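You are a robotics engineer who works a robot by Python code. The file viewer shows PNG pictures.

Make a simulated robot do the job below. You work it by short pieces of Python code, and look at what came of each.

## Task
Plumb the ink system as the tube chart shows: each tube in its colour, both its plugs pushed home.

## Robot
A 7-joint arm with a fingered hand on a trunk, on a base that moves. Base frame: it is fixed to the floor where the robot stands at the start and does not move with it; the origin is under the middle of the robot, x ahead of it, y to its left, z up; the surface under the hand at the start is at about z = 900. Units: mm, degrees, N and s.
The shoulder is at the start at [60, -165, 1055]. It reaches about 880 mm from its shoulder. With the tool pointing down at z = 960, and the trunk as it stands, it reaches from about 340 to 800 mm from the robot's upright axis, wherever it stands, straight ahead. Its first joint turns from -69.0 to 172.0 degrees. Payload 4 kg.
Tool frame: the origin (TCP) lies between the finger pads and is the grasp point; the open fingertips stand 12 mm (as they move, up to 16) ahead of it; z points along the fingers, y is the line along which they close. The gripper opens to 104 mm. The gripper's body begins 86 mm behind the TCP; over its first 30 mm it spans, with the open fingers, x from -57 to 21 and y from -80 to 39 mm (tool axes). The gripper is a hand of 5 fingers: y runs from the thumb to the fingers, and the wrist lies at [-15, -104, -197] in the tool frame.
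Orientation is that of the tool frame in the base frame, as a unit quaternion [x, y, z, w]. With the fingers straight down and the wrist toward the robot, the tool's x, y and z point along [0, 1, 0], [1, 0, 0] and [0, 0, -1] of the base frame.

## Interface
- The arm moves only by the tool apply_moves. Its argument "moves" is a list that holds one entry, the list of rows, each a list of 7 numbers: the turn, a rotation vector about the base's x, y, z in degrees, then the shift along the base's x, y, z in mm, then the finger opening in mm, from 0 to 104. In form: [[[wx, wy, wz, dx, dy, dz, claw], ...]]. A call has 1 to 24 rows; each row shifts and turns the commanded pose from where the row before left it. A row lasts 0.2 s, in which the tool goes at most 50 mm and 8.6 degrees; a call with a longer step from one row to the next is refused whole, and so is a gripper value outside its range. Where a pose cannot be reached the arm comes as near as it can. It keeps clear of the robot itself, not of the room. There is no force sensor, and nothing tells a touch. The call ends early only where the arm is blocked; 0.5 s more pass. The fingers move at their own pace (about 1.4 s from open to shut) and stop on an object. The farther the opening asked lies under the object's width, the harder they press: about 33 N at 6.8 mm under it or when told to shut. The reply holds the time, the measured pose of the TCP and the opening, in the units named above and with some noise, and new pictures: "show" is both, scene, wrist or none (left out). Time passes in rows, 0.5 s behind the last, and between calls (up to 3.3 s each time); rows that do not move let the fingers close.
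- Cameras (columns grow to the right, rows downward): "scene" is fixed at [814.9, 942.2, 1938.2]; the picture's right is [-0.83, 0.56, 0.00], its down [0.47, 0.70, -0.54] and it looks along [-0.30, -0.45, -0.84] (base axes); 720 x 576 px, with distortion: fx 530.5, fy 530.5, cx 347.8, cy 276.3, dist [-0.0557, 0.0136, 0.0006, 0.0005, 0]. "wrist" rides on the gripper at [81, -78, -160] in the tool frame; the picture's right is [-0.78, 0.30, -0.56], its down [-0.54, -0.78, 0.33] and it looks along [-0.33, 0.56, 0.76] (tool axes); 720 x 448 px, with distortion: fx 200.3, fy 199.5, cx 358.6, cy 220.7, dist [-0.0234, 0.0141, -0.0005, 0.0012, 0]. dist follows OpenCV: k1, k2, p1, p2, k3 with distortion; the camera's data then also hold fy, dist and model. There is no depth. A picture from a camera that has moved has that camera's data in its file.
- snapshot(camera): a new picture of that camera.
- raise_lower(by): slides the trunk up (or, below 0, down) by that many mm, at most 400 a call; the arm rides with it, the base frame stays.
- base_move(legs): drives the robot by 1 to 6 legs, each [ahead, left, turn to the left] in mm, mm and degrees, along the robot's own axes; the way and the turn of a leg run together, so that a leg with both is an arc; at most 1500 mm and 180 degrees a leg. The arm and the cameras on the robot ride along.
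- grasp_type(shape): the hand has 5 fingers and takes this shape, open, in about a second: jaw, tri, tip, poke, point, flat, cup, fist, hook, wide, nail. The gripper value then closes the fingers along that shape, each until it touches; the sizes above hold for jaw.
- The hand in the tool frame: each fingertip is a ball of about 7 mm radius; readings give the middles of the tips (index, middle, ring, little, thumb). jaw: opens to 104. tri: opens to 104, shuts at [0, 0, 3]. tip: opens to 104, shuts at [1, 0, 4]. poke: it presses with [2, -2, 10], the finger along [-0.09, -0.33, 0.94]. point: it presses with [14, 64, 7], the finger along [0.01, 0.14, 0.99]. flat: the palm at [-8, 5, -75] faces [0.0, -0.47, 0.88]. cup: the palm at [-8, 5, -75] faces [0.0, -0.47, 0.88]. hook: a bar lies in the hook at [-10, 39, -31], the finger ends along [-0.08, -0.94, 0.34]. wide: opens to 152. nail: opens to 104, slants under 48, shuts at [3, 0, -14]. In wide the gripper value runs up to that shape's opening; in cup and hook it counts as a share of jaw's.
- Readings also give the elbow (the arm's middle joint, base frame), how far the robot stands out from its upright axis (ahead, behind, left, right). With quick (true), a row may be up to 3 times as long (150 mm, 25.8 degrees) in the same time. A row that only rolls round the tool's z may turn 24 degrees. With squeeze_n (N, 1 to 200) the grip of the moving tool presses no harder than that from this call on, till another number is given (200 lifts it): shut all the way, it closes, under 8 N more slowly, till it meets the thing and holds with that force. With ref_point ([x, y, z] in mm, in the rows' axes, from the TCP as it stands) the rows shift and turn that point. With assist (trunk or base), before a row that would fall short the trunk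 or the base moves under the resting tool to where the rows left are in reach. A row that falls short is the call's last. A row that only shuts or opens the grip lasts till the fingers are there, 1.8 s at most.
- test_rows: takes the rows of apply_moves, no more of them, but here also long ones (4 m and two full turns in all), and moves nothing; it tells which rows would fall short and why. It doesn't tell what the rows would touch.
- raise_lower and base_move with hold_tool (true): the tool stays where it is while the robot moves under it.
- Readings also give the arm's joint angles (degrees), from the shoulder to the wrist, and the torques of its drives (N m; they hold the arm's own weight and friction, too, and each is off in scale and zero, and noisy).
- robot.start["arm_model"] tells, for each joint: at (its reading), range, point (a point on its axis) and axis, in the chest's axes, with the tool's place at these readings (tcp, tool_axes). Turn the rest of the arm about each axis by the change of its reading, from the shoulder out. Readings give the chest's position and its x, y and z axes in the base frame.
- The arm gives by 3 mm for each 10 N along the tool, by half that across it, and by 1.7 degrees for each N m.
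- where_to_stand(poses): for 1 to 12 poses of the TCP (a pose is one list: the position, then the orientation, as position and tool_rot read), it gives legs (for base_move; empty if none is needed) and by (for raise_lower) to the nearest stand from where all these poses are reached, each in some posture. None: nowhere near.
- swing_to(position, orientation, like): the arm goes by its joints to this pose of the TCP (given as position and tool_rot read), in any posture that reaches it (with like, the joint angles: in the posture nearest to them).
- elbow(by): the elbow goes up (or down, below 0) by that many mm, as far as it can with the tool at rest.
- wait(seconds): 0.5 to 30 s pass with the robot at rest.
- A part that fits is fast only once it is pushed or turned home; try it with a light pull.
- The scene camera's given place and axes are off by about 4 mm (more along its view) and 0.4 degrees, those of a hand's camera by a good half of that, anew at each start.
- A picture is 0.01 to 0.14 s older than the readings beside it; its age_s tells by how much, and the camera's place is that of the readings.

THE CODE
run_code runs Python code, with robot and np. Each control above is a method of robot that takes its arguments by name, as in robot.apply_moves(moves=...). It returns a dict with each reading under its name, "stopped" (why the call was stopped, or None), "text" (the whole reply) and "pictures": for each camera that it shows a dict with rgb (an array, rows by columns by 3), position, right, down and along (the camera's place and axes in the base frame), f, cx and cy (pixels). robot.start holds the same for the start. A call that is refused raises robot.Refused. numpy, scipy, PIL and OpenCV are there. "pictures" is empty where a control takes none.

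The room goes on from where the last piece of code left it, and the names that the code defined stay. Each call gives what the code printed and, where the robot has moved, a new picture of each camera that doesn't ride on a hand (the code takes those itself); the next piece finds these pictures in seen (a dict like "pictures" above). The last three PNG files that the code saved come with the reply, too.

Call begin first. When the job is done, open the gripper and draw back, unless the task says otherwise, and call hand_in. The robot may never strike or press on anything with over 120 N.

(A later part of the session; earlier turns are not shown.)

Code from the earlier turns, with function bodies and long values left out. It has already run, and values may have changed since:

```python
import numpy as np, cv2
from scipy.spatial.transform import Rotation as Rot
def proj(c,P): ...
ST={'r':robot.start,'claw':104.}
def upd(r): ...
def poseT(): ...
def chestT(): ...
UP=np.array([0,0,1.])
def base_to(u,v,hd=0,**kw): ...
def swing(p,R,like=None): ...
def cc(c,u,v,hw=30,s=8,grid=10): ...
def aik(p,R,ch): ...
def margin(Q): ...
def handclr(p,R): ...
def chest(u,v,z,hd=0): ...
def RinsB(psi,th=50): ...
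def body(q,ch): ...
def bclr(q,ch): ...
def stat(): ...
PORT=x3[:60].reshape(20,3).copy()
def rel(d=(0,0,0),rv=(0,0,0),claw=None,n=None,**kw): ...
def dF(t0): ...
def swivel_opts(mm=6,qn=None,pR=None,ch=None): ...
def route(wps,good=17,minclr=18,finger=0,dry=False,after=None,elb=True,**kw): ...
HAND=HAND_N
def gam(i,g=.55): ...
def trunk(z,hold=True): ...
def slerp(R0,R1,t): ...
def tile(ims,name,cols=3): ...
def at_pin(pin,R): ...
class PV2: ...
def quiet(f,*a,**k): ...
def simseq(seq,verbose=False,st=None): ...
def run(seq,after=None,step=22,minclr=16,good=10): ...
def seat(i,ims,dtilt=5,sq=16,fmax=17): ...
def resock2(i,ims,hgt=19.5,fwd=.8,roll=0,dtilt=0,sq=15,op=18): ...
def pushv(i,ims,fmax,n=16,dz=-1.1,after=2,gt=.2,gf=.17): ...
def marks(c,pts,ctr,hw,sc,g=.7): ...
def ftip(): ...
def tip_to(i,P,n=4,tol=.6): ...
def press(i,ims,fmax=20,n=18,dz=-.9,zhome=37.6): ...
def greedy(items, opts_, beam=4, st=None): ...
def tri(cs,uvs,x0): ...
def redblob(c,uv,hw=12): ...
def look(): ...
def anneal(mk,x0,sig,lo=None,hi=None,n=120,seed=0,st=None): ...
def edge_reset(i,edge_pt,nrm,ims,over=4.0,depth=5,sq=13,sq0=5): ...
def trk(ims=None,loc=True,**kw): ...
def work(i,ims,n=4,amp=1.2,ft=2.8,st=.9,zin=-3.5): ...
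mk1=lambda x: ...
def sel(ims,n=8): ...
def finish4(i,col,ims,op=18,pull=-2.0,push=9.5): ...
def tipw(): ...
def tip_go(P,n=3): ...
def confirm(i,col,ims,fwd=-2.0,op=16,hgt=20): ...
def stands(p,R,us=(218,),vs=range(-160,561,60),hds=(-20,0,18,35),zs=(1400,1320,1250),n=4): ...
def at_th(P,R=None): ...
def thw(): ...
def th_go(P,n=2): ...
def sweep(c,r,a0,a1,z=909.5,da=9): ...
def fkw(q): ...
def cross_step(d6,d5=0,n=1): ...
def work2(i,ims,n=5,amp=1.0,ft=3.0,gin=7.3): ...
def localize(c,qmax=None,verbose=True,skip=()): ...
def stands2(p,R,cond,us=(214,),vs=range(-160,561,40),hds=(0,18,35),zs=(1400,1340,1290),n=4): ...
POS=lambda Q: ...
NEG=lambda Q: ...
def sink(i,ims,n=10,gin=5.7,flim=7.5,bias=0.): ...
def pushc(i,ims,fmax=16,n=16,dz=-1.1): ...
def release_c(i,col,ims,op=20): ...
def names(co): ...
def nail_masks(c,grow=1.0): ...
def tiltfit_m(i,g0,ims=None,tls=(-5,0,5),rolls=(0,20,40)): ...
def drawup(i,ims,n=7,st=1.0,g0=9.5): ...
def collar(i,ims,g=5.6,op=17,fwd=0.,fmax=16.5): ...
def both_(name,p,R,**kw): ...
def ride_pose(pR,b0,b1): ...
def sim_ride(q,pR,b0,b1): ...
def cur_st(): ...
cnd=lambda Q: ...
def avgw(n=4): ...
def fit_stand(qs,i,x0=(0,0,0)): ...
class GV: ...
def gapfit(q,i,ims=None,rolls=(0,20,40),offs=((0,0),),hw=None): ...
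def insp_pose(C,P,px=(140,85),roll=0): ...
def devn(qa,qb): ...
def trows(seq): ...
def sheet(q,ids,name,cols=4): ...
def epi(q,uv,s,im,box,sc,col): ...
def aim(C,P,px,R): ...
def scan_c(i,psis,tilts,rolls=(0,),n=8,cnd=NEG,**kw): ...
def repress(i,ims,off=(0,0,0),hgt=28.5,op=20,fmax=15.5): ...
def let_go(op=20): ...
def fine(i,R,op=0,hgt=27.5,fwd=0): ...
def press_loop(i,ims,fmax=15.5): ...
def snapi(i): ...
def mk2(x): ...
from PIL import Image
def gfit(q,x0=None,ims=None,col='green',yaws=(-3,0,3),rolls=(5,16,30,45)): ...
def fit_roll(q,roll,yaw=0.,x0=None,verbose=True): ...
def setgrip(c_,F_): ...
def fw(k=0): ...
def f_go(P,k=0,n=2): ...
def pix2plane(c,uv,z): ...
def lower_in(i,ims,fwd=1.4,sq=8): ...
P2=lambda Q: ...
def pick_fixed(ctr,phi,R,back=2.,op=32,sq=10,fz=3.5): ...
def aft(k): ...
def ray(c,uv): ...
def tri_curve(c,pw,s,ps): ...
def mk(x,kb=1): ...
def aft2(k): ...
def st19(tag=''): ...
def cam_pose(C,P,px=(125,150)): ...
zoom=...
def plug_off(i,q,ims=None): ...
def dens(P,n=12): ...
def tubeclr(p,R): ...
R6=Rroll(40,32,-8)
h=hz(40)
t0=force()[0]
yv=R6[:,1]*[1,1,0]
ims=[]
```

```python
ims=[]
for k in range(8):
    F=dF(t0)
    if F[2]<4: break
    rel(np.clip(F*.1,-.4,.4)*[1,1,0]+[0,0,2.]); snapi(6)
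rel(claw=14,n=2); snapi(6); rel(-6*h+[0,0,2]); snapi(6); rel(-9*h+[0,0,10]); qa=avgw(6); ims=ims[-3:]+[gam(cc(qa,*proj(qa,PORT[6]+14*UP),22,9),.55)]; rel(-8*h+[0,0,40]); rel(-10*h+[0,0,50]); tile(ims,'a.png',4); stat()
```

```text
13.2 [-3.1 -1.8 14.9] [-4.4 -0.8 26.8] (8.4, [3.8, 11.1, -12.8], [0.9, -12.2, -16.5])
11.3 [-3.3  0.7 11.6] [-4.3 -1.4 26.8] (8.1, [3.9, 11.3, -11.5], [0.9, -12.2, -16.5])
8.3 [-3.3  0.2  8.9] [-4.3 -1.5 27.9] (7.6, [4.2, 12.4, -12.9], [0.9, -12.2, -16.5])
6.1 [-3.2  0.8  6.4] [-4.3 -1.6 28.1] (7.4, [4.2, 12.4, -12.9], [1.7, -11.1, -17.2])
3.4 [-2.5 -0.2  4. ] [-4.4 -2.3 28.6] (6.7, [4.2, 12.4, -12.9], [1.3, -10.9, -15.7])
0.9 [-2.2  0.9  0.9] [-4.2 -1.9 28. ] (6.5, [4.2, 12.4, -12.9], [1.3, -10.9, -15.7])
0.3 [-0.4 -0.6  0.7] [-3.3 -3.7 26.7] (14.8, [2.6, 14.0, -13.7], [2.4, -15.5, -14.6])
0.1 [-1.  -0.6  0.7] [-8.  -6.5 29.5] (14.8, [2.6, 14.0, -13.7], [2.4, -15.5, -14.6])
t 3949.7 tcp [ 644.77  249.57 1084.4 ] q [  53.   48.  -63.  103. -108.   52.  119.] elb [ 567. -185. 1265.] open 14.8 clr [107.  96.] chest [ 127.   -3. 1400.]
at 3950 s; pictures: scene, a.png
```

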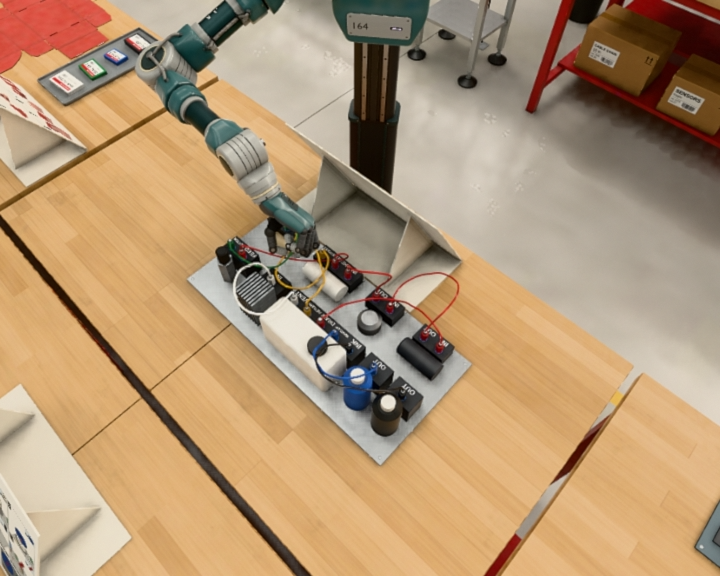

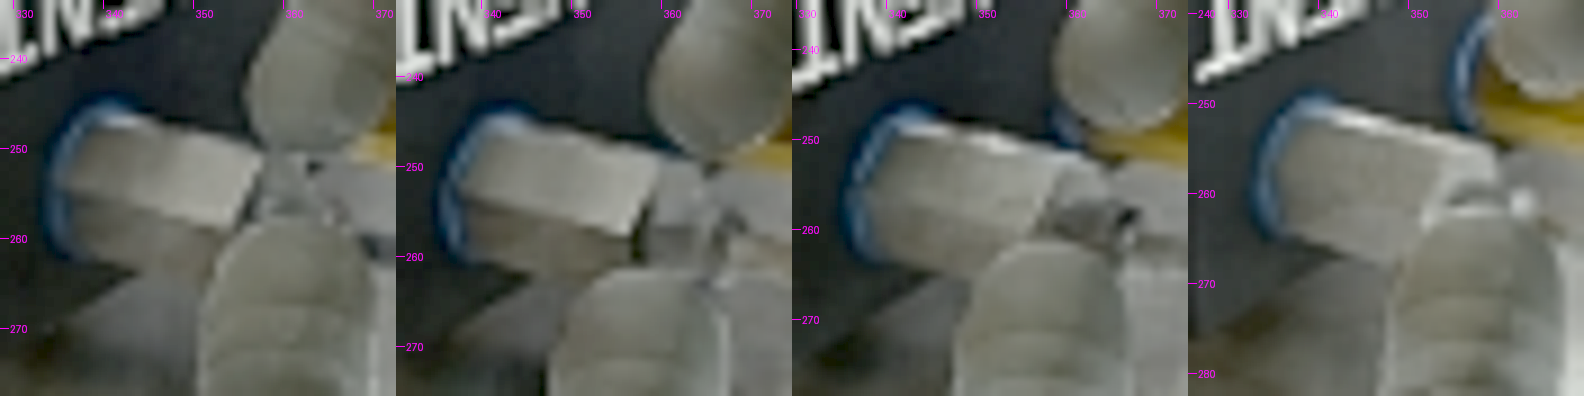

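```python
p,R=insp_pose((600,35,998),PORT[6]+[0,-10,0],(85,85)); Rm=RinsB(65,60)
sq=[at_pin([620,170,1150],RinsB(58,40)),('b',130,-110,35,1360),at_pin([610,70,1160],Rm),(p+[-10,-70,30],slerp(Rm,R,.55)),(p+[0,-40,25],R),(p,R)]; sc=simseq(sq,True)[0]; print(sc)
```

```text
[ 620.  170. 1150.] q[ 46.  64. -53. 108. -72.  51.  78.] clr 119 fing 119 marg 36 j6 49 err 0.1 score 23.4
   ('b', 130, -110, 35, 1360) q[ 59.  47. -58. 101. -83.  55.  93.] clr 119 fing 0 marg 36 j6 51 err 0.0 score 23.4
   [ 610.   70. 1160.] q[ 36.  68. -43. 114. -59.  42.  54.] clr 106 fing 144 marg 30 j6 42 err 0.2 score 23.2
   [ 644.   52. 1176.] q[  0.  56. -12. 114. -32.  28.   8.] clr 112 fing 151 marg 29 j6 27 err 0.1 score 23.2
   [ 652.   86. 1166.] q[ -2.  22.  -4. 104. -32.  37. -18.] clr 69 fing 124 marg 31 j6 28 err 0.0 score 23.3
   [ 652.  126. 1141.] q[  2.  17.  -7.  98. -33.  39. -22.] clr 36 fing 92 marg 40 j6 39 err 0.0 score 17.5
17.96182648724216
at 3950 s; pictures: none, as the robot has not moved
```

```python
st0=cur_st()
opts=[o for o in swivel_opts() if 60<o[0]<110]; dz,q_=opts[len(opts)//2]; print(dz); sc=simseq(sq,True,st=(q_,st0[1],st0[2]))[0]
if sc>15:
    upd(robot.elbow(by=float(dz))); print(run(sq)); rel(n=2); qa=avgw(10); out=sheet(qa,[7,6,5,4],None); zz=[zoom(qa,6,S=25)]
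    for C in ((608,35,992),):
        p,R=insp_pose(C,PORT[6]+[0,-10,0],(85,85)); a,b_=handclr(p,R); sc=simseq([(p,R)])[0]; print(C,a.min().round(),round(sc,1))
        if sc>8 and a.min()>14:
            quiet(run,[(p,R)]); rel(n=2); qa=avgw(10); out+=sheet(qa,[7,6,5,4],None); zz.append(zoom(qa,6,S=25))
    tile(out,'a.png',4); tile(zz,'b.png',3)
```

```text
97.17583690556148
   [ 620.  170. 1150.] q[ 76.  68. -91. 108. -57.  39.  70.] clr 119 fing 119 marg 36 j6 31 err 0.3 score 23.2
   ('b', 130, -110, 35, 1360) q[ 84.  51. -93. 101. -64.  38.  86.] clr 119 fing 0 marg 36 j6 38 err 0.1 score 23.4
   [ 610.   70. 1160.] q[ 65.  73. -78. 114. -43.  33.  42.] clr 106 fing 144 marg 30 j6 33 err 0.2 score 23.2
   [ 644.   52. 1176.] q[ 17.  72. -39. 114.  15.  25. -32.] clr 112 fing 151 marg 29 j6 23 err 0.2 score 23.1
   [ 652.   86. 1166.] q[  5.  44. -26. 104.  19.  35. -59.] clr 69 fing 124 marg 31 j6 26 err 0.1 score 23.1
   [ 652.  126. 1141.] q[ 10.  37. -31.  98.  16.  35. -60.] clr 36 fing 92 marg 46 j6 35 err 0.1 score 17.6
t 3965.7 tcp [ 662.01  133.84 1146.6 ] q [  8.  36. -28.  99.  12.  34. -58.] elb [ 433. -334. 1081.] open 14.8 clr [38. 94.] chest [ 134. -113. 1360.]
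True
(608, 35, 992) 19.0 13.4
at 3967 s; pictures: scene, a.png, b.png
```

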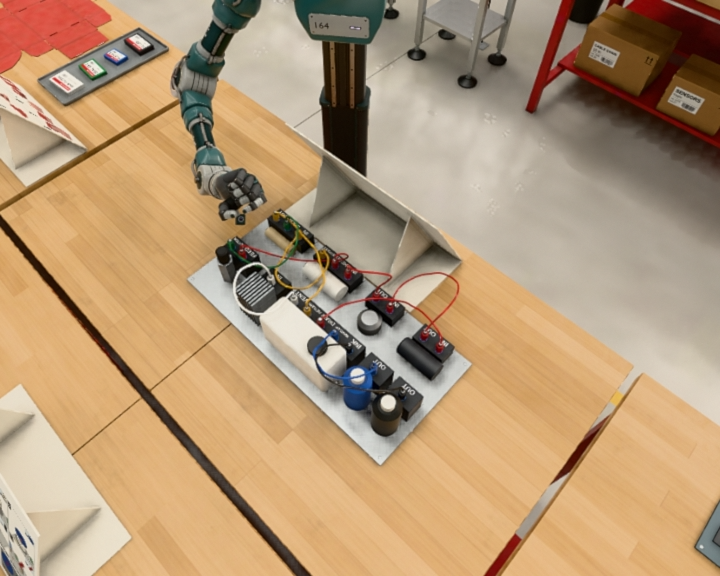

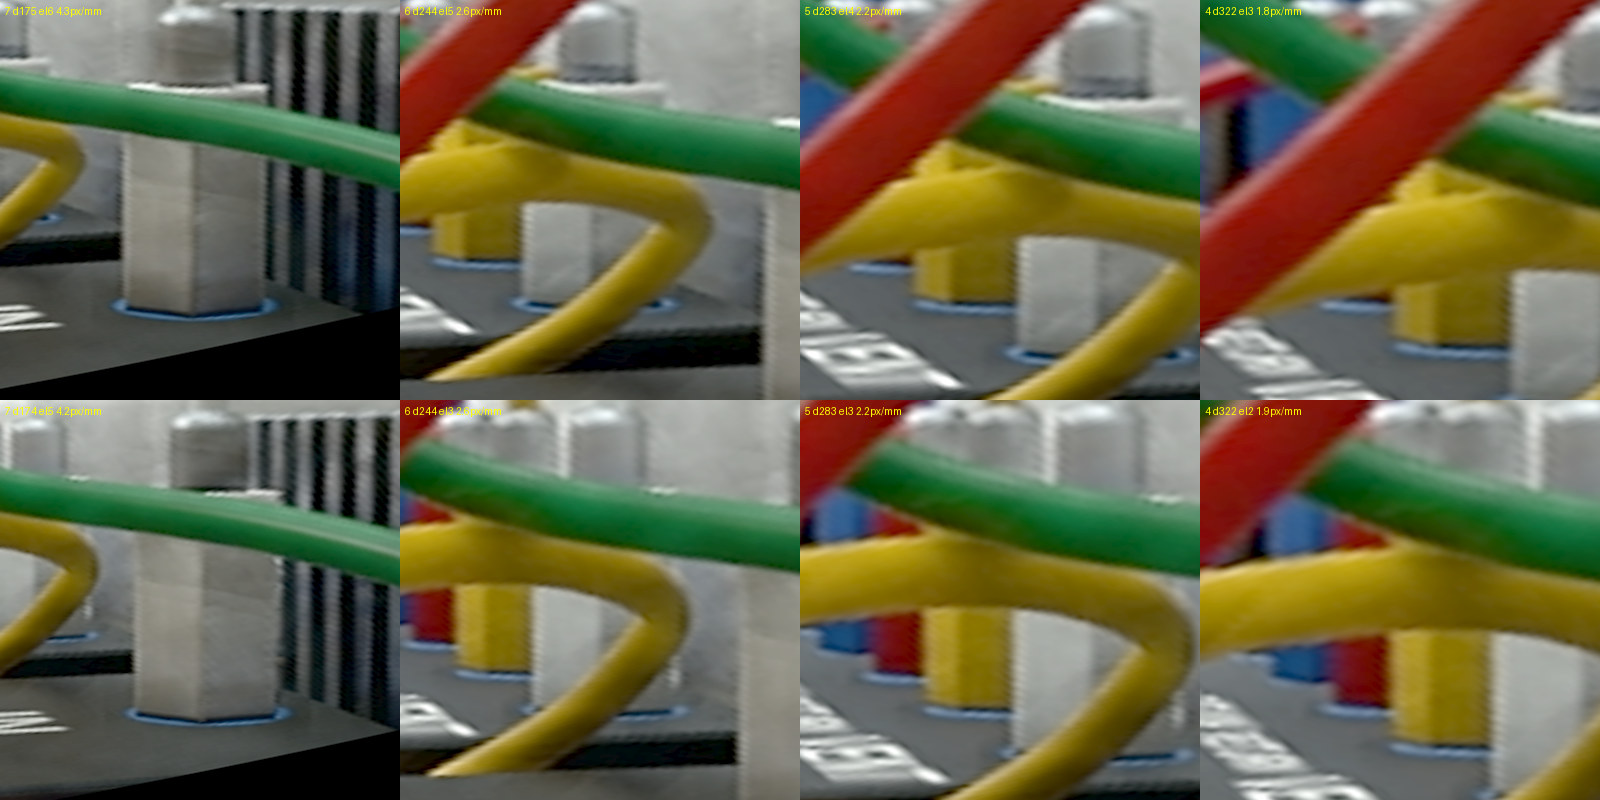

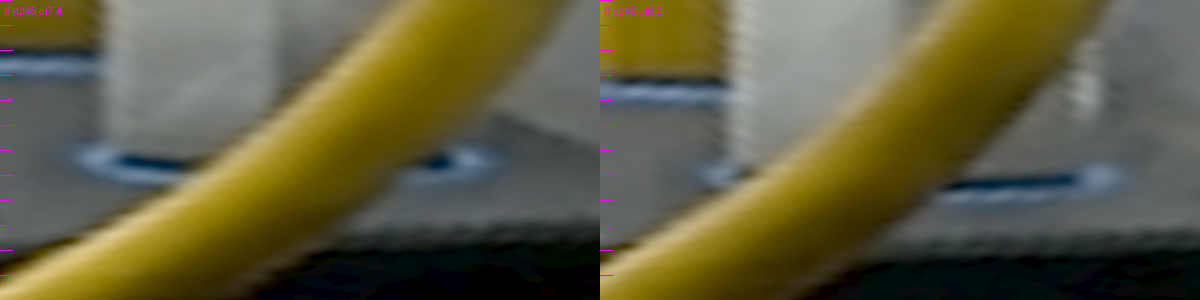

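```python
import datetime
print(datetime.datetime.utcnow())
r=rel([0,-60,25]); 
r=rel([0,-100,40])
stat(r) if 'stat' in globals() else None
```

```text
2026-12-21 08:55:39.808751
Traceback (most recent call last):
  File "code666", line 5, in <module>
    stat(r) if 'stat' in globals() else None
    ~~~~^^^
TypeError: stat() takes 0 positional arguments but 1 was given
at 3971 s; pictures: scene
```

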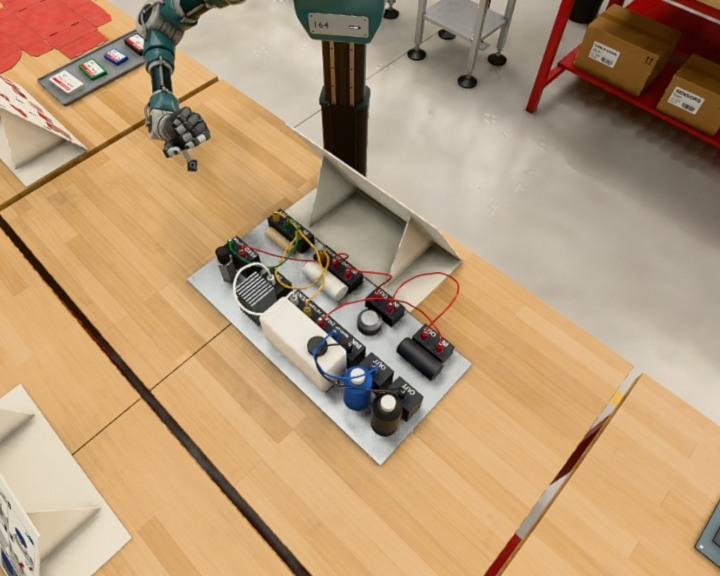

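```python
stat()
```

```text
t 3971.1 tcp [ 666.82  -27.18 1211.3 ] q [-18.  58.  -5. 112.  24.  46. -52.] elb [ 413. -465. 1180.] open 14.8 clr [133. 207.] chest [ 134. -113. 1360.]
at 3971 s; pictures: none, as the robot has not moved
```

```python
for C,P in [((600,650,1000),(600,500,950)),((600,620,1000),(600,480,950)),((590,560,1010),(600,450,950))]:
    for px in [(125,110),(85,85),(600,110)]:
        p,R=insp_pose(C,P,px=px)
        a,b=handclr(p,R)
        print(C,px,'tcp',p.round(),'z',R[:,2].round(2),'clr',a.min().round(),b.min().round())
        o=stands2(p,R,lambda Q:np.ones(len(Q),bool),us=(130,214),vs=range(200,561,60),hds=(-35,0,35),zs=(1400,1300),n=3)
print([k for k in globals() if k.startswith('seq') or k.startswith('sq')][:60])
```

```text
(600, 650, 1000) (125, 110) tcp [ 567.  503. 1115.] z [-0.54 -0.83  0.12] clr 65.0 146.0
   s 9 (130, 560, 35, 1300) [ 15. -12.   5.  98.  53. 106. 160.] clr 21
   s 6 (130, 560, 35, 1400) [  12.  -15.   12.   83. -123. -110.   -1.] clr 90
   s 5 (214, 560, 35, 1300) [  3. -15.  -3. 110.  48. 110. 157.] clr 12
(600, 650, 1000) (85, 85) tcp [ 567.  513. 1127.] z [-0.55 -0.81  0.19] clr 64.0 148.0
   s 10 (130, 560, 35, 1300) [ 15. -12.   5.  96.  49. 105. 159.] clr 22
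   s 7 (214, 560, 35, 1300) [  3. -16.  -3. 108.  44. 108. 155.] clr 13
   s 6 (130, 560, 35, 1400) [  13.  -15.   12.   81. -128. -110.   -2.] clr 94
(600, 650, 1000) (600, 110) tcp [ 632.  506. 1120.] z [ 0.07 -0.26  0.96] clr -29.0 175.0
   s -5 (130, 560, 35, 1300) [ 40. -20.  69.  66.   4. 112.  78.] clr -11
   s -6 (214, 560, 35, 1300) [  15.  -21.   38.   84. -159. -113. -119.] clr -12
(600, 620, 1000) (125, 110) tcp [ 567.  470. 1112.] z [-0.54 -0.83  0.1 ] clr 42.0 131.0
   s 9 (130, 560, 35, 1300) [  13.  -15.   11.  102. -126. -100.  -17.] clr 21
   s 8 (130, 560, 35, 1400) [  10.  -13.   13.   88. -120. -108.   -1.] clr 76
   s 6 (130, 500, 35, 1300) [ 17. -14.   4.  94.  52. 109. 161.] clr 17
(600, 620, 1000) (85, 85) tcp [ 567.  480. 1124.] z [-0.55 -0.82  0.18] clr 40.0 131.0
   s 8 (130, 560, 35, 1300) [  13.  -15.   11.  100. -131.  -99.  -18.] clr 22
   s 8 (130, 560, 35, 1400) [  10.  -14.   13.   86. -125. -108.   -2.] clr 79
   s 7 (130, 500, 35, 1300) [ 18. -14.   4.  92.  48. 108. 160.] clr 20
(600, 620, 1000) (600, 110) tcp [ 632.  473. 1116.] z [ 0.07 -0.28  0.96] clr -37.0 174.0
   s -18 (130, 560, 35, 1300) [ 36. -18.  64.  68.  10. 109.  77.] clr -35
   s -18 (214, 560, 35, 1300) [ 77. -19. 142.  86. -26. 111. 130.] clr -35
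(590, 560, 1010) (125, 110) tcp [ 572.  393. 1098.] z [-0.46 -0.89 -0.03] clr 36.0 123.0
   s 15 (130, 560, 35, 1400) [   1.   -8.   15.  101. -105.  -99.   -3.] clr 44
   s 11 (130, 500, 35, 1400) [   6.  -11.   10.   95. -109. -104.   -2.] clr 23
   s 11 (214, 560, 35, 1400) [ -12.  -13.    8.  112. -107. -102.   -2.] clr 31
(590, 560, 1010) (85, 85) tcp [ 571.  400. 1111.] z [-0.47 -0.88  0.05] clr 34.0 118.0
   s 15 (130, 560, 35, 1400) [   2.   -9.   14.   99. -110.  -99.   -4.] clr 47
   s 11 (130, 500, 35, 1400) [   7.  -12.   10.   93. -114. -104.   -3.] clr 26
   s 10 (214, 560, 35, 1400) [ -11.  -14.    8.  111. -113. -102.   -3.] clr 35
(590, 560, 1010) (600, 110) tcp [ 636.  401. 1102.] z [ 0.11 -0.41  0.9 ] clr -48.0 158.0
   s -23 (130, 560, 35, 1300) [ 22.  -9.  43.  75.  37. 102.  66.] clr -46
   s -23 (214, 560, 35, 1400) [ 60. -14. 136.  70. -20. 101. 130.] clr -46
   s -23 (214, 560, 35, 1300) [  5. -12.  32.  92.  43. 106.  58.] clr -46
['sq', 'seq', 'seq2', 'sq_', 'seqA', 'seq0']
at 3971 s; pictures: none, as the robot has not moved
```

```python
for C,P in [((560,660,1000),(620,520,950)),((520,660,995),(610,520,950)),((480,640,995),(600,520,950))]:
    for px in [(125,110),(85,85)]:
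        p,R=insp_pose(C,P,px=px)
        a,b=handclr(p,R); H=HAND[:,:3]@R.T+p
        k=(H[:,1]<600)
        print(C,px,'tcp',p.round(),'z',R[:,2].round(2),'clr',a.min().round(),b.min().round(),'low over board',(H[k,2]-HAND[k,3]).min().round())
        o=stands2(p,R,lambda Q:np.ones(len(Q),bool),us=(60,130,214),vs=(500,560),hds=(-20,0,20,35),zs=(1400,1340),n=4)
```

```text
(560, 660, 1000) (125, 110) tcp [ 587.  512. 1116.] z [-0.17 -0.98  0.13] clr 70.0 151.0 low over board 1084.0
   s 20 (60, 560, 35, 1340) [  13.   -3.   -3.   92. -109.  -96.  -10.] clr 42
   s 17 (60, 560, 35, 1400) [  12.   -4.   -2.   83. -109.  -98.    1.] clr 67
   s 16 (60, 560, 20, 1340) [  20.   -7.  -20.   82. -107. -100.   -8.] clr 32
   s 15 (60, 500, 35, 1340) [  19.   -8.   -5.   83. -114. -100.   -8.] clr 29
(560, 660, 1000) (85, 85) tcp [ 584.  521. 1127.] z [-0.18 -0.96  0.2 ] clr 69.0 150.0 low over board 1091.0
   s 20 (60, 560, 35, 1340) [  13.   -3.   -3.   91. -114.  -96.  -11.] clr 45
   s 17 (60, 560, 35, 1400) [  12.   -4.   -2.   81. -114.  -99.   -0.] clr 70
   s 16 (60, 560, 20, 1340) [  20.   -7.  -20.   80. -112. -100.   -9.] clr 35
   s 15 (60, 500, 35, 1340) [  19.   -8.   -5.   81. -118. -100.   -9.] clr 33
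(520, 660, 995) (125, 110) tcp [ 568.  524. 1118.] z [-0.01 -0.99  0.17] clr 64.0 139.0 low over board 1084.0
   s 21 (60, 560, 35, 1340) [   6.   -3.   -8.   99. -111.  -90.   -9.] clr 44
   s 20 (60, 560, 35, 1400) [   4.   -4.   -6.   90. -111.  -93.    2.] clr 79
   s 18 (130, 560, 35, 1400) [  -5.   -6.  -12.   98. -115.  -97.   -0.] clr 57
   s 18 (60, 560, 20, 1340) [  12.   -6.  -24.   90. -109.  -93.   -8.] clr 41
(520, 660, 995) (85, 85) tcp [ 563.  533. 1129.] z [-0.03 -0.97  0.24] clr 63.0 138.0 low over board 1089.0
   s 20 (60, 560, 35, 1340) [   6.   -3.   -8.   98. -116.  -90.   -9.] clr 45
   s 20 (60, 560, 35, 1400) [   5.   -4.   -7.   88. -116.  -94.    1.] clr 81
   s 17 (60, 560, 20, 1340) [  12.   -6.  -24.   88. -114.  -93.   -8.] clr 43
   s 17 (130, 560, 35, 1400) [  -4.   -6.  -12.   97. -120.  -97.   -1.] clr 59
(480, 640, 995) (125, 110) tcp [ 555.  518. 1119.] z [ 0.2  -0.96  0.17] clr 64.0 119.0 low over board 1075.0
   s 26 (60, 560, 35, 1400) [  -4.    4.  -15.  100. -105.  -90.    2.] clr 63
   s 25 (60, 560, 20, 1400) [   4.    2.  -30.   92. -105.  -89.    3.] clr 65
   s 24 (60, 560, 35, 1340) [  -4.    1.  -11.  110. -107.  -83.   -7.] clr 52
   s 23 (130, 560, 35, 1400) [ -14.   -1.  -17.  107. -113.  -91.    3.] clr 60
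(480, 640, 995) (85, 85) tcp [ 548.  525. 1130.] z [ 0.18 -0.95  0.24] clr 63.0 116.0 low over board 1079.0
   s 26 (60, 560, 35, 1400) [  -4.    4.  -15.   99. -110.  -90.    2.] clr 65
   s 25 (60, 560, 20, 1400) [   4.    1.  -30.   91. -110.  -90.    2.] clr 67
   s 24 (60, 560, 35, 1340) [  -4.    0.  -12.  109. -112.  -83.   -7.] clr 52
   s 22 (130, 560, 35, 1400) [ -13.   -2.  -18.  105. -118.  -91.    2.] clr 62
at 3971 s; pictures: none, as the robot has not moved
```

```python
pI,RI=insp_pose((540,660,1000),(615,520,950),px=(125,110))
bI=(60,560,1400,35)
for dz in (0,100,200,260):
    Q,E=aik(pI+dz*UP,RI,chest(*bI)); k=(Q[:,4]<0)&(np.abs(Q[:,2])<40); Q=Q[k];E=E[k]; m=margin(Q); j=np.argsort(-m)[:2]
    for jj in j: print(dz,Q[jj].round(),m[jj].round(),E[jj].round(),np.round(bclr(Q[jj],chest(*bI))))
```

```text
0 [   8.   -1.   -6.   87. -107.  -97.   -0.] 18.0 [ 251.  507. 1067.] [ 62. 106.]
0 [   8.   -6.   -2.   87. -111.  -93.    1.] 17.0 [ 237.  524. 1068.] [ 78. 106.]
100 [  11.   -1.   -7.  102. -108.  -93.  -17.] 22.0 [ 267.  516. 1071.] [ 57. 192.]
100 [  12.    3.  -11.  102. -104.  -97.  -19.] 18.0 [ 285.  498. 1072.] [ 35. 192.]
200 [  19.   -0.   -8.  111. -107.  -89.  -34.] 23.0 [ 308.  538. 1086.] [ 52. 286.]
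200 [  20.    5.  -12.  111. -103.  -94.  -35.] 21.0 [ 327.  518. 1089.] [ 28. 286.]
260 [  27.    1.   -9.  114. -105.  -88.  -44.] 24.0 [ 343.  554. 1105.] [ 55. 344.]
260 [  28.    6.  -13.  114. -102.  -93.  -45.] 22.0 [ 362.  534. 1109.] [ 31. 344.]
at 3971 s; pictures: none, as the robot has not moved
```

```python
Q,E=aik(pI+260*UP,RI,chest(*bI)); k=(Q[:,4]<0)&(np.abs(Q[:,2])<40); Q=Q[k];E=E[k]
for qq,e in list(zip(Q,E))[:20]:
    c=sim_ride(qq,(pI+260*UP,RI),bI,(60,-113,1400,35)); c2=sim_ride(qq,(pI+260*UP,RI),(0,560,1400,35),(0,-113,1400,35))
    print(qq.round(),margin(qq).round(),e.round(),round(c[0]),round(c[1]),round(c2[0]))
p,R=poseT()
sc,st=simseq([(p+[0,0,120],R),('b',134,-113,35,1400),('b',60,-113,35,1400)],True)
```

```text
[  35.   24.  -28.  114.  -90. -114.  -47.] 1.0 [ 435.  463. 1152.] -62 342 -16
[  32.   20.  -24.  114.  -93. -109.  -47.] 6.0 [ 417.  479. 1137.] -61 342 -9
[  30.   15.  -20.  114.  -96. -104.  -47.] 11.0 [ 399.  497. 1125.] -51 342 1
[ 29.  11. -16. 114. -99. -98. -46.] 17.0 [ 381.  515. 1116.] -40 342 12
[  28.    6.  -13.  114. -102.  -93.  -45.] 22.0 [ 362.  534. 1109.] -27 342 24
[  27.    1.   -9.  114. -105.  -88.  -44.] 24.0 [ 343.  554. 1105.] -63 342 39
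[  26.   -4.   -5.  114. -108.  -83.  -43.] 19.0 [ 325.  575. 1105.] -56 342 54
[  26.   -9.   -2.  114. -111.  -79.  -41.] 14.0 [ 307.  596. 1106.] -54 342 68
[  26.  -14.    1.  114. -115.  -74.  -39.] 9.0 [ 289.  617. 1111.] 32 342 68
[  26.  -18.    5.  114. -119.  -69.  -37.] 5.0 [ 272.  637. 1119.] 42 342 68
   [ 657.  -35. 1324.] q[-22.  66.  12. 123.  34.  33. -48.] clr 163 fing 233 marg 21 j6 33 err 0.0 score 23.3
   ('b', 134, -113, 35, 1400) q[-21.  63.   6. 121.  31.  37. -50.] clr 210 fing 0 marg 21 j6 33 err 0.0 score 23.3
   ('b', 60, -113, 35, 1400) q[ -3.  66.  -8. 106.  29.  42. -43.] clr 210 fing 0 marg 23 j6 37 err 0.0 score 23.3
at 3971 s; pictures: none, as the robot has not moved
```

```python
ok=run([(p+[0,0,120],R)])
if ok:
    trunk(1400,hold=False); print(base_to(0,-113,35)); stat()
    qR=[qq for qq in Q if abs(qq[1]+4)<2][0]; q0=np.array(ST['r']['joint angles']); ch=chestT()
    for t in np.linspace(0,1,9):
        qq=q0+t*(qR-q0); pts,rad=body(qq,ch); print(round(t,2),fkw(qq)[0].round(),np.round(bclr(qq,ch)),'lowest',(pts[:,2]-rad).min().round(),'vmin',(pts[:,1]-rad).min().round())
```

```text
t 3972.6 tcp [ 668.64  -28.19 1331.3 ] q [-24.  66.  14. 124.  34.  32. -48.] elb [ 424. -482. 1223.] open 14.8 clr [211. 310.] chest [ 135. -113. 1359.]
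(np.float64(-0.500650499315428), np.float64(-116.36442475721493), 35.2)
t 3975.6 tcp [ 536.7  -33.4 1371.9] q [-24.  66.  13. 124.  35.  33. -49.] elb [ 295. -490. 1269.] open 14.8 clr [157. 378.] chest [   3. -119. 1400.]
0.0 [ 536.  -35. 1371.] [157. 378.] lowest 1185.0 vmin -558.0
0.12 [ 572.  -35. 1336.] [160. 347.] lowest 1158.0 vmin -538.0
0.25 [ 617.  -44. 1312.] [153. 310.] lowest 1114.0 vmin -505.0
0.38 [ 656.  -65. 1302.] [158. 281.] lowest 1076.0 vmin -462.0
0.5 [ 680.  -94. 1307.] [132. 279.] lowest 1047.0 vmin -411.0
0.62 [ 679. -124. 1321.] [100. 297.] lowest 1028.0 vmin -353.0
0.75 [ 652. -149. 1341.] [ 79. 320.] lowest 1021.0 vmin -290.0
0.88 [ 597. -164. 1360.] [ 67. 353.] lowest 1025.0 vmin -275.0
1.0 [ 522. -162. 1376.] [ 71. 392.] lowest 1042.0 vmin -275.0
at 3976 s; pictures: scene
```

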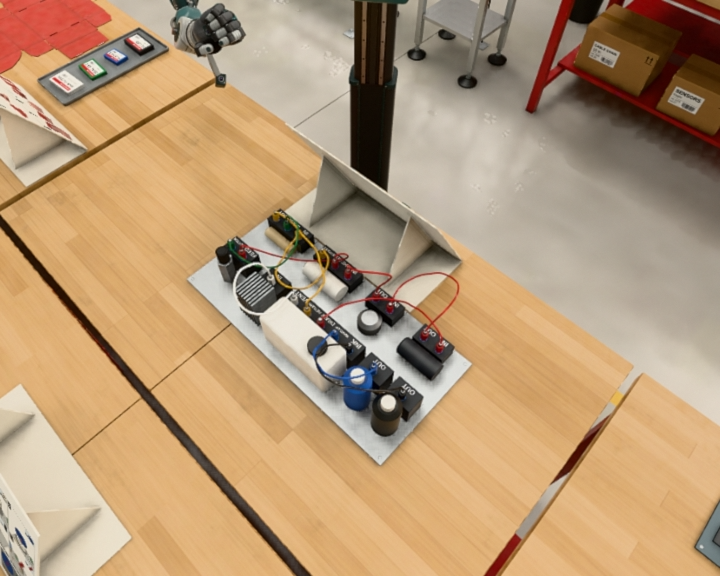

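```python
pp,RR=fkw(qR); swing(pp,RR,like=qR); stat()
st=cur_st(); print(sim_ride(st[0],st[1],st[2],(0,560,1400,35))[:2])
```

```text
Traceback (most recent call last):
  File "code674", line 1, in <module>
    pp,RR=fkw(qR); swing(pp,RR,like=qR); stat()
                   ~~~~~^^^^^^^^^^^^^^^
  File "code12", line 5, in swing
    return upd(robot.swing_to(position=[float(x) for x in B(p)],orientation=quat(R),**kw))
               ~~~~~~~~~~~~~~^^^^^^^^^^^^^^^^^^^^^^^^^^^^^^^^^^^^^^^^^^^^^^^^^^^^^^^^^^^^
Refused: it found no way there; nothing moved
at 3976 s; pictures: scene
```

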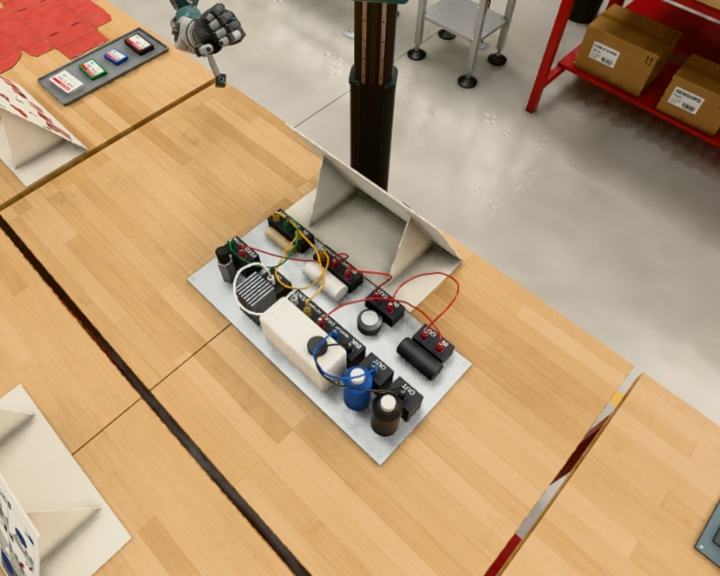

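```python
for t in (0.55,1.0):
    qq=q0+t*(qR-q0); pp,RR=fkw(qq)
    try: swing(pp,RR,like=qq); stat()
    except robot.Refused as e: print(t,e); break
    if np.abs(np.array(ST['r']['joint angles'])-qq).max()>25: print('other posture'); break
st=cur_st(); print(sim_ride(st[0],st[1],st[2],(0,560,1400,35))[:2])
```

```text
t 3978.7 tcp [ 683.61 -106.47 1311.3 ] q [ 33.  71. -54. 119. -48. -68.   0.] elb [ 388. -431. 1304.] open 14.8 clr [120. 285.] chest [   4. -117. 1400.]
other posture
(np.float64(33.48874147196983), np.float64(250.54279984136167))
at 3979 s; pictures: scene
```

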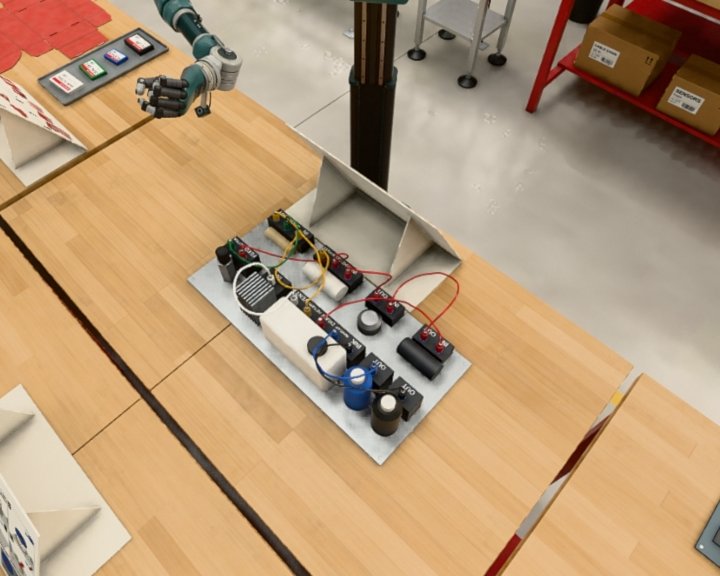

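```python
p,R=poseT()
sc,st1=simseq([(p+[-40,0,90],R)],True)
c=sim_ride(st1[0],st1[1],st1[2],(0,560,1400,35)); print(c[:2],c[2][0].round())
st2=(st1[0],c[2],(0,560,1400,35))
print(Rot.from_matrix(RI@R.T).as_rotvec(degrees=True).round())
for dz,qq in [(0,st1[0])]+swivel_opts(qn=st1[0],pR=c[2],ch=chest(0,560,1400,35))[::3]:
    print('dz',round(dz),qq.round(),np.round(bclr(qq,chest(0,560,1400,35))))
    sc,st3=simseq([(pI+[0,30,200],RI),(pI+[0,30,80],RI),(pI,RI)],True,st=(qq,c[2],(0,560,1400,35)))
```

```text
[ 632. -102. 1394.] q[ 39.  76. -49. 131. -33. -71. -12.] clr 134 fing 313 marg 13 j6 68 err 0.0 score 16.8
(np.float64(83.89537907541963), np.float64(342.50896849939363)) [ 644.  568. 1401.]
[ 25.  -6. -65.]
dz 0 [ 39.  76. -49. 131. -33. -71. -12.] [114. 345.]
   [ 581.  560. 1314.] q[  35.   21.  -29.   96.  -86. -113.  -31.] clr -22 fing 288 marg 1 j6 79 err 0.0 score -10.2
   [ 581.  560. 1194.] q[  27.   17.  -28.   85.  -85. -114.  -12.] clr -2 fing 176 marg 1 j6 113 err 0.0 score -0.6
   [ 581.  530. 1114.] q[  21.   17.  -27.   77.  -82. -113.    2.] clr 13 fing 106 marg 1 j6 113 err 0.0 score 2.0
dz -221 [ 10.  32.   4. 131. -24. -46. -63.] [ 30. 346.]
   [ 581.  560. 1314.] q[  28.   -7.    0.   96. -111.  -83.  -26.] clr 32 fing 288 marg 14 j6 47 err 0.0 score 15.3
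   [ 581.  560. 1194.] q[  21.   -6.    1.   85. -111.  -89.   -8.] clr 117 fing 176 marg 16 j6 84 err 0.0 score 20.9
   [ 581.  530. 1114.] q[  16.   -3.    2.   77. -109.  -91.    4.] clr 78 fing 106 marg 18 j6 89 err 0.0 score 22.9
dz -163 [ 10.  48.  -5. 131. -30. -53. -43.] [ 32. 346.]
   [ 581.  560. 1314.] q[ 30.   9. -15.  96. -97. -99. -30.] clr 13 fing 288 marg 14 j6 58 err 0.0 score 6.3
   [ 581.  560. 1194.] q[  23.    8.  -16.   85.  -96. -103.  -12.] clr 44 fing 176 marg 12 j6 100 err 0.0 score 15.0
   [ 581.  530. 1114.] q[  18.    9.  -15.   77.  -93. -104.    2.] clr 48 fing 106 marg 11 j6 103 err 0.0 score 14.5
dz -87 [ 15.  64. -18. 131. -33. -62. -26.] [ 52. 346.]
   [ 581.  560. 1314.] q[  35.   21.  -29.   96.  -86. -113.  -31.] clr -13 fing 288 marg 2 j6 69 err 0.0 score -5.8
   [ 581.  560. 1194.] q[  27.   17.  -28.   85.  -85. -114.  -12.] clr -2 fing 176 marg 1 j6 113 err 0.0 score -0.5
   [ 581.  530. 1114.] q[  21.   17.  -27.   77.  -82. -113.    2.] clr 13 fing 106 marg 1 j6 113 err 0.0 score 2.0
dz 30 [ 66.  79. -78. 131. -32. -74.  -6.] [116. 346.]
   [ 581.  560. 1314.] q[  36.   22.  -29.   96.  -85. -113.  -31.] clr -23 fing 288 marg 1 j6 84 err 0.1 score -10.5
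   [ 581.  560. 1194.] q[  27.   17.  -28.   85.  -85. -114.  -12.] clr -2 fing 176 marg 1 j6 113 err 0.0 score -0.5
   [ 581.  530. 1114.] q[  21.   17.  -27.   77.  -82. -113.    2.] clr 13 fing 106 marg 1 j6 113 err 0.0 score 2.0
at 3979 s; pictures: none, as the robot has not moved
```

```python
st=cur_st(); pR_=fkw(qR)
for dz,qq in swivel_opts()[::2]:
    print('dz',round(dz),qq.round(),np.round(bclr(qq,chestT())))
    sc,st3=simseq([pR_],True,st=(qq,st[1],st[2])); print('      ride',np.round(sim_ride(st3[0],st3[1],st3[2],(0,560,1400,35))[:2]))
```

```text
dz -233 [   7.    5.   18.  119.   -6.  -19. -100.] [117. 284.]
   [ 525. -146. 1372.] q[  27.  -22.    8.  113. -121.  -66.  -34.] clr 54 fing 292 marg 1 j6 16 err 0.0 score 2.3
      ride [ 69. 359.]
dz -225 [  5.  15.  12. 119. -27. -22. -71.] [120. 284.]
   [ 525. -146. 1372.] q[  27.  -22.    9.  113. -121.  -66.  -34.] clr 54 fing 292 marg 1 j6 19 err 0.1 score 1.9
      ride [ 69. 359.]
dz -207 [  3.  25.   6. 119. -41. -28. -50.] [120. 284.]
   [ 525. -146. 1372.] q[  26.  -14.    3.  113. -115.  -73.  -38.] clr 54 fing 292 marg 9 j6 31 err 0.0 score 11.1
      ride [ 69. 359.]
dz -179 [  3.  35.  -1. 119. -47. -36. -36.] [120. 284.]
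   [ 525. -146. 1372.] q[  27.   -1.   -7.  113. -105.  -86.  -43.] clr 54 fing 292 marg 22 j6 41 err 0.0 score 23.1
      ride [ 44. 359.]
dz -143 [  4.  45.  -8. 119. -50. -44. -25.] [120. 284.]
   [ 525. -146. 1372.] q[ 29.  10. -15. 113. -99. -97. -46.] clr 54 fing 292 marg 18 j6 50 err 0.0 score 22.2
      ride [ 14. 359.]
dz -100 [  7.  54. -17. 119. -51. -52. -16.] [120. 284.]
   [ 525. -146. 1372.] q[  32.   19.  -23.  113.  -93. -107.  -47.] clr 54 fing 292 marg 8 j6 58 err 0.0 score 10.1
      ride [ -7. 359.]
dz -51 [ 15.  64. -31. 119. -50. -60.  -8.] [120. 284.]
   [ 525. -146. 1372.] q[  33.   21.  -25.  113.  -91. -110.  -47.] clr 54 fing 292 marg 4 j6 67 err 0.0 score 5.9
      ride [-12. 359.]
dz 26 [ 47.  74. -71. 119. -46. -72.   4.] [120. 284.]
   [ 525. -146. 1372.] q[  34.   23.  -26.  113.  -90. -112.  -47.] clr 54 fing 292 marg 2 j6 80 err 0.1 score 3.4
      ride [-14. 359.]
dz 77 [  83.   73. -112.  119.  -42.  -79.   12.] [120. 284.]
   [ 525. -146. 1372.] q[  34.   24.  -27.  113.  -90. -113.  -47.] clr 54 fing 292 marg 1 j6 88 err 0.1 score 2.1
      ride [-15. 359.]
dz 126 [ 107.   67. -141.  119.  -38.  -86.   20.] [120. 284.]
   [ 525. -146. 1372.] q[  34.   22.  -26.  113.  -90. -112.  -47.] clr 54 fing 292 marg 3 j6 94 err 0.1 score 3.8
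      ride [-13. 359.]
at 3979 s; pictures: none, as the robot has not moved
```

```python
upd(robot.elbow(by=-190.)); stat()
ok=route([pR_],elb=False,step=22)
st=cur_st(); print(np.round(sim_ride(st[0],st[1],st[2],(0,560,1400,35))[:2]))
```

```text
t 3980.8 tcp [ 683.79 -106.1  1310.9 ] q [  3.  31.   1. 119. -46. -33. -40.] elb [ 273. -339. 1111.] open 14.8 clr [120. 285.] chest [   4. -118. 1401.]
t 3984.3 tcp [ 522.19 -160.53 1377.8 ] q [  28.    9.  -15.  114. -100.  -97.  -47.] elb [ 316. -153. 1114.] open 14.8 clr [ 72. 394.] chest [   3. -116. 1401.]
[ 17. 364.]
at 3984 s; pictures: scene
```

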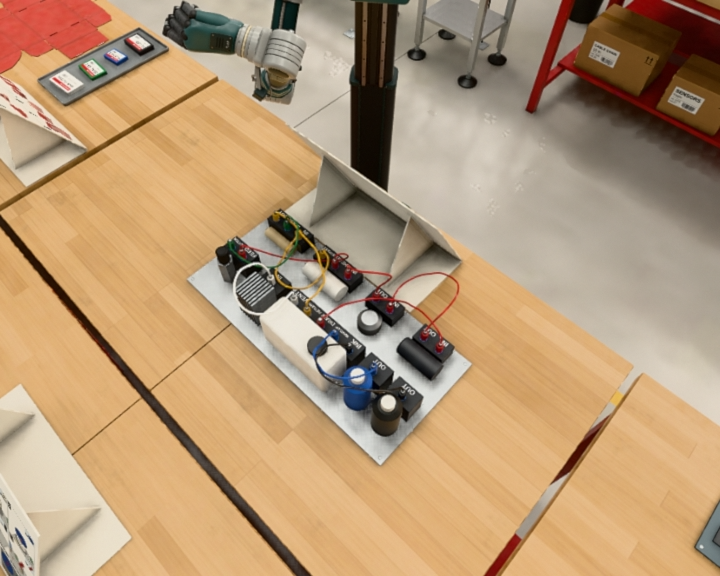

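```python
upd(robot.elbow(by=-9.)); stat()
print(np.round(base_to(-50,-116,35)))
st=cur_st(); c=sim_ride(st[0],st[1],st[2],(-50,560,1400,35)); print(np.round(c[:2]))
if c[0]>55:
    print(np.round(base_to(-50,555,35))); stat()
```

```text
t 3985.3 tcp [ 522.64 -160.83 1377.9 ] q [  27.    4.  -11.  114. -103.  -92.  -46.] elb [ 295. -135. 1110.] open 14.8 clr [ 72. 394.] chest [   3. -117. 1402.]
[ -51. -113.   35.]
[ 67. 384.]
[-59. 559.  36.]
t 3990.5 tcp [ 465.26  525.65 1377.3 ] q [  27.    4.  -11.  115. -103.  -92.  -45.] elb [ 234.  545. 1107.] open 14.8 clr [111. 388.] chest [ -54.  566. 1402.]
at 3991 s; pictures: scene
```

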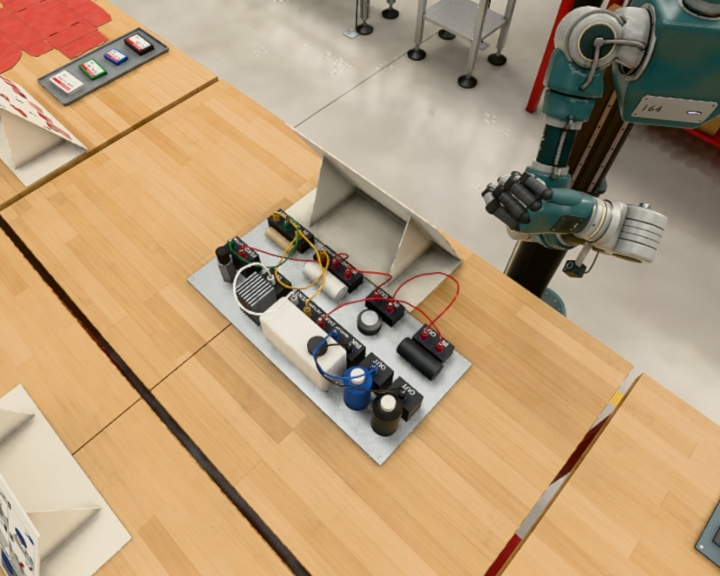

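```python
seq=[(pI+[-40,70,150],RI),('b',30,558,35,1400),(pI+[0,70,80],RI)]
sc,st3=simseq(seq,True)
if sc>8:
    ok=run(seq)
    qa=avgw(2); Image.fromarray(qa['rgb']).resize((1440,896),Image.LANCZOS).save('w.png'); print(qa['position'].round())
```

```text
[ 541.  600. 1264.] q[  31.    2.  -11.   83. -102.  -98.  -19.] clr 112 fing 264 marg 17 j6 93 err 0.0 score 21.9
   ('b', 30, 558, 35, 1400) q[  22.   -2.  -17.   97. -109. -101.  -26.] clr 80 fing 0 marg 14 j6 98 err 0.2 score 17.4
   [ 581.  600. 1194.] q[  23.   -0.  -15.   83. -104. -103.  -12.] clr 72 fing 186 marg 12 j6 102 err 0.0 score 15.5
t 3997.7 tcp [ 577.2   585.58 1198.6 ] q [  22.    2.  -18.   85. -103. -105.  -13.] elb [ 297.  539. 1093.] open 14.8 clr [ 62. 189.] chest [  33.  562. 1402.]
[ 536.  731. 1080.]
at 3998 s; pictures: scene, w.png
```

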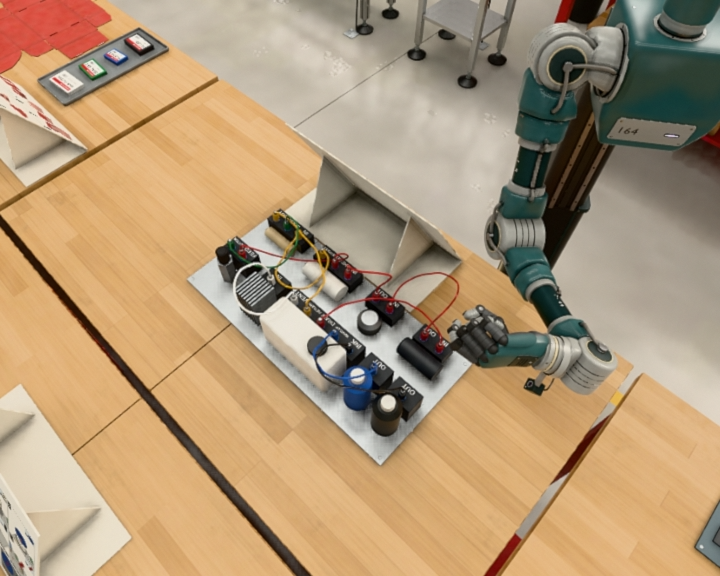

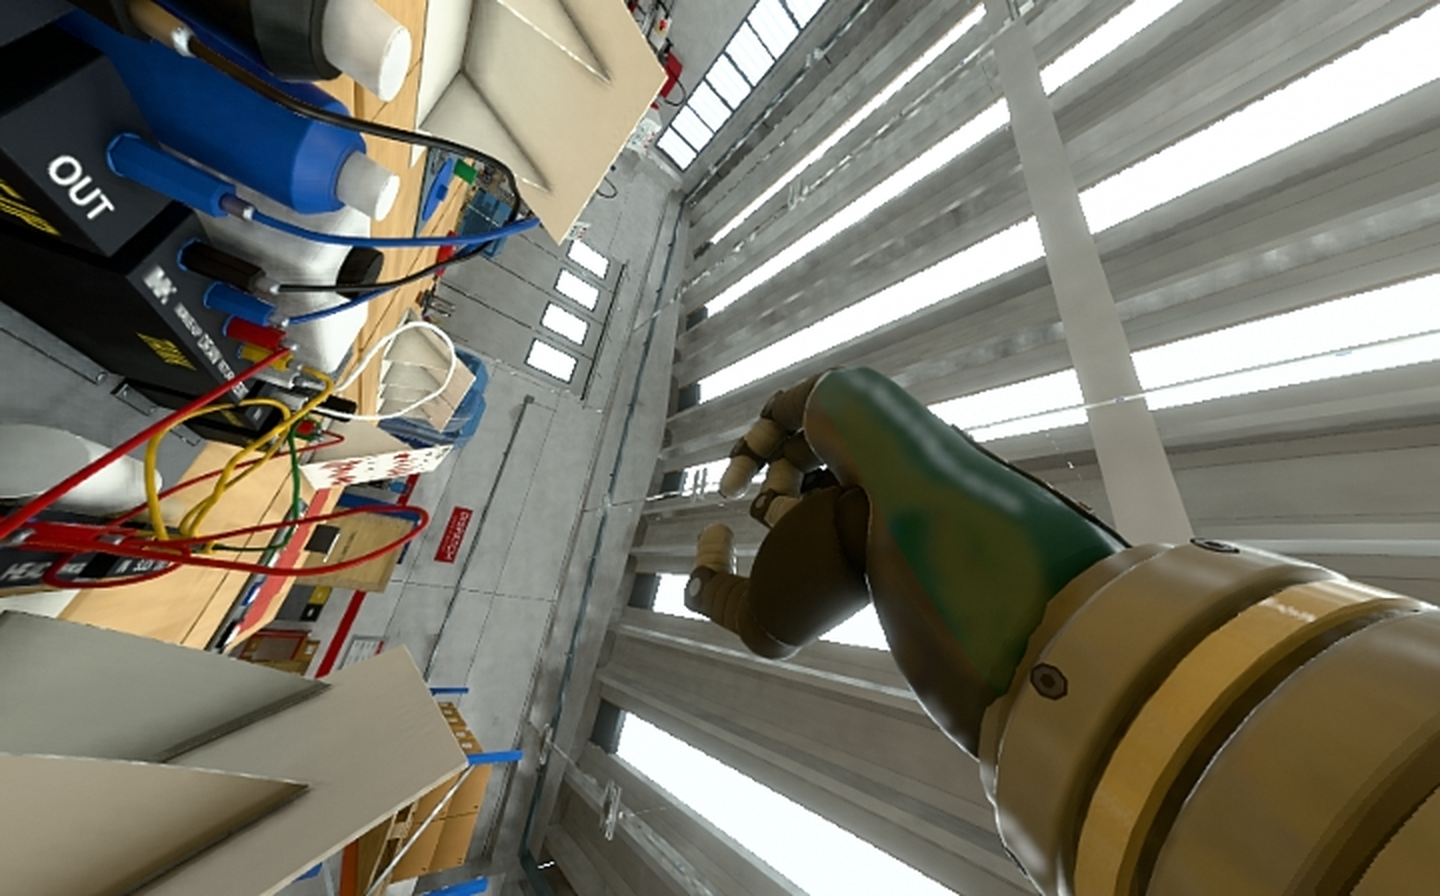

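```python
p1,R1=insp_pose((560,700,1000),(610,530,955),px=(115,105)); H=HAND[:,:3]@R1.T+p1
print(p1.round(),'vmin',(H[:,1]-HAND[:,3]).min().round(),'low',(H[H[:,1]<600,2]-HAND[H[:,1]<600,3]).min().round())
seq=[(p1+[0,15,30],R1),(p1,R1)]
sc,st3=simseq(seq,True)
if sc>8:
    ok=run(seq)
    qa=avgw(5); Image.fromarray(qa['rgb']).resize((1440,896),Image.LANCZOS).save('w.png'); print(qa['position'].round())
    sheet(qa,[0,1,2,3,4,10,11,12],'s.png')
```

```text
[ 567.  560. 1128.] vmin 562.0 low 1101.0
   [ 571.  588. 1154.] q[  24.   -3.   -8.   70. -112. -110.   -5.] clr 65 fing 146 marg 5 j6 110 err 0.0 score 6.9
   [ 571.  573. 1124.] q[  22.   -2.   -7.   67. -110. -111.    0.] clr 77 fing 119 marg 4 j6 111 err 0.0 score 6.4
at 3998 s; pictures: none, as the robot has not moved
```

```python
p1,R1=insp_pose((520,690,1000),(600,530,955),px=(115,105)); H=HAND[:,:3]@R1.T+p1
print(p1.round(),'vmin',(H[:,1]-HAND[:,3]).min().round(),'low',(H[H[:,1]<600,2]-HAND[H[:,1]<600,3]).min().round())
seq=[(p1+[0,15,40],R1),('b',70,558,35,1400),(p1,R1)]
sc,st3=simseq(seq,True)
if sc>8:
    ok=run(seq)
    qa=avgw(5); Image.fromarray(qa['rgb']).resize((1440,896),Image.LANCZOS).save('w.png'); print(qa['position'].round())
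    sheet(qa,[0,1,2,3,4,10,11,12],'s.png')
```

```text
[ 551.  554. 1129.] vmin 559.0 low 1102.0
   [ 553.  583. 1164.] q[  17.    4.  -19.   84. -105. -108.   -9.] clr 55 fing 169 marg 7 j6 108 err 0.0 score 9.5
   ('b', 70, 558, 35, 1400) q[  13.    2.  -21.   89. -109. -110.  -12.] clr 34 fing 0 marg 5 j6 108 err 0.0 score 6.6
   [ 553.  568. 1124.] q[  11.    3.  -20.   85. -107. -111.   -5.] clr 31 fing 135 marg 4 j6 111 err 0.0 score 4.9
at 3998 s; pictures: none, as the robot has not moved
```

```python
st=cur_st()
for dz,qq in swivel_opts():
    print('dz',round(dz,1),qq.round(),np.round(bclr(qq,chestT())))
    sc,st3=simseq(seq,False,st=(qq,st[1],st[2])); print('    ',round(sc,1),st3[0].round())
```

```text
dz -2.8 [  21.   -1.  -14.   85. -105. -102.  -13.] [ 75. 188.]
     8.6 [  10.    1.  -17.   85. -109. -109.   -4.]
at 3998 s; pictures: none, as the robot has not moved
```

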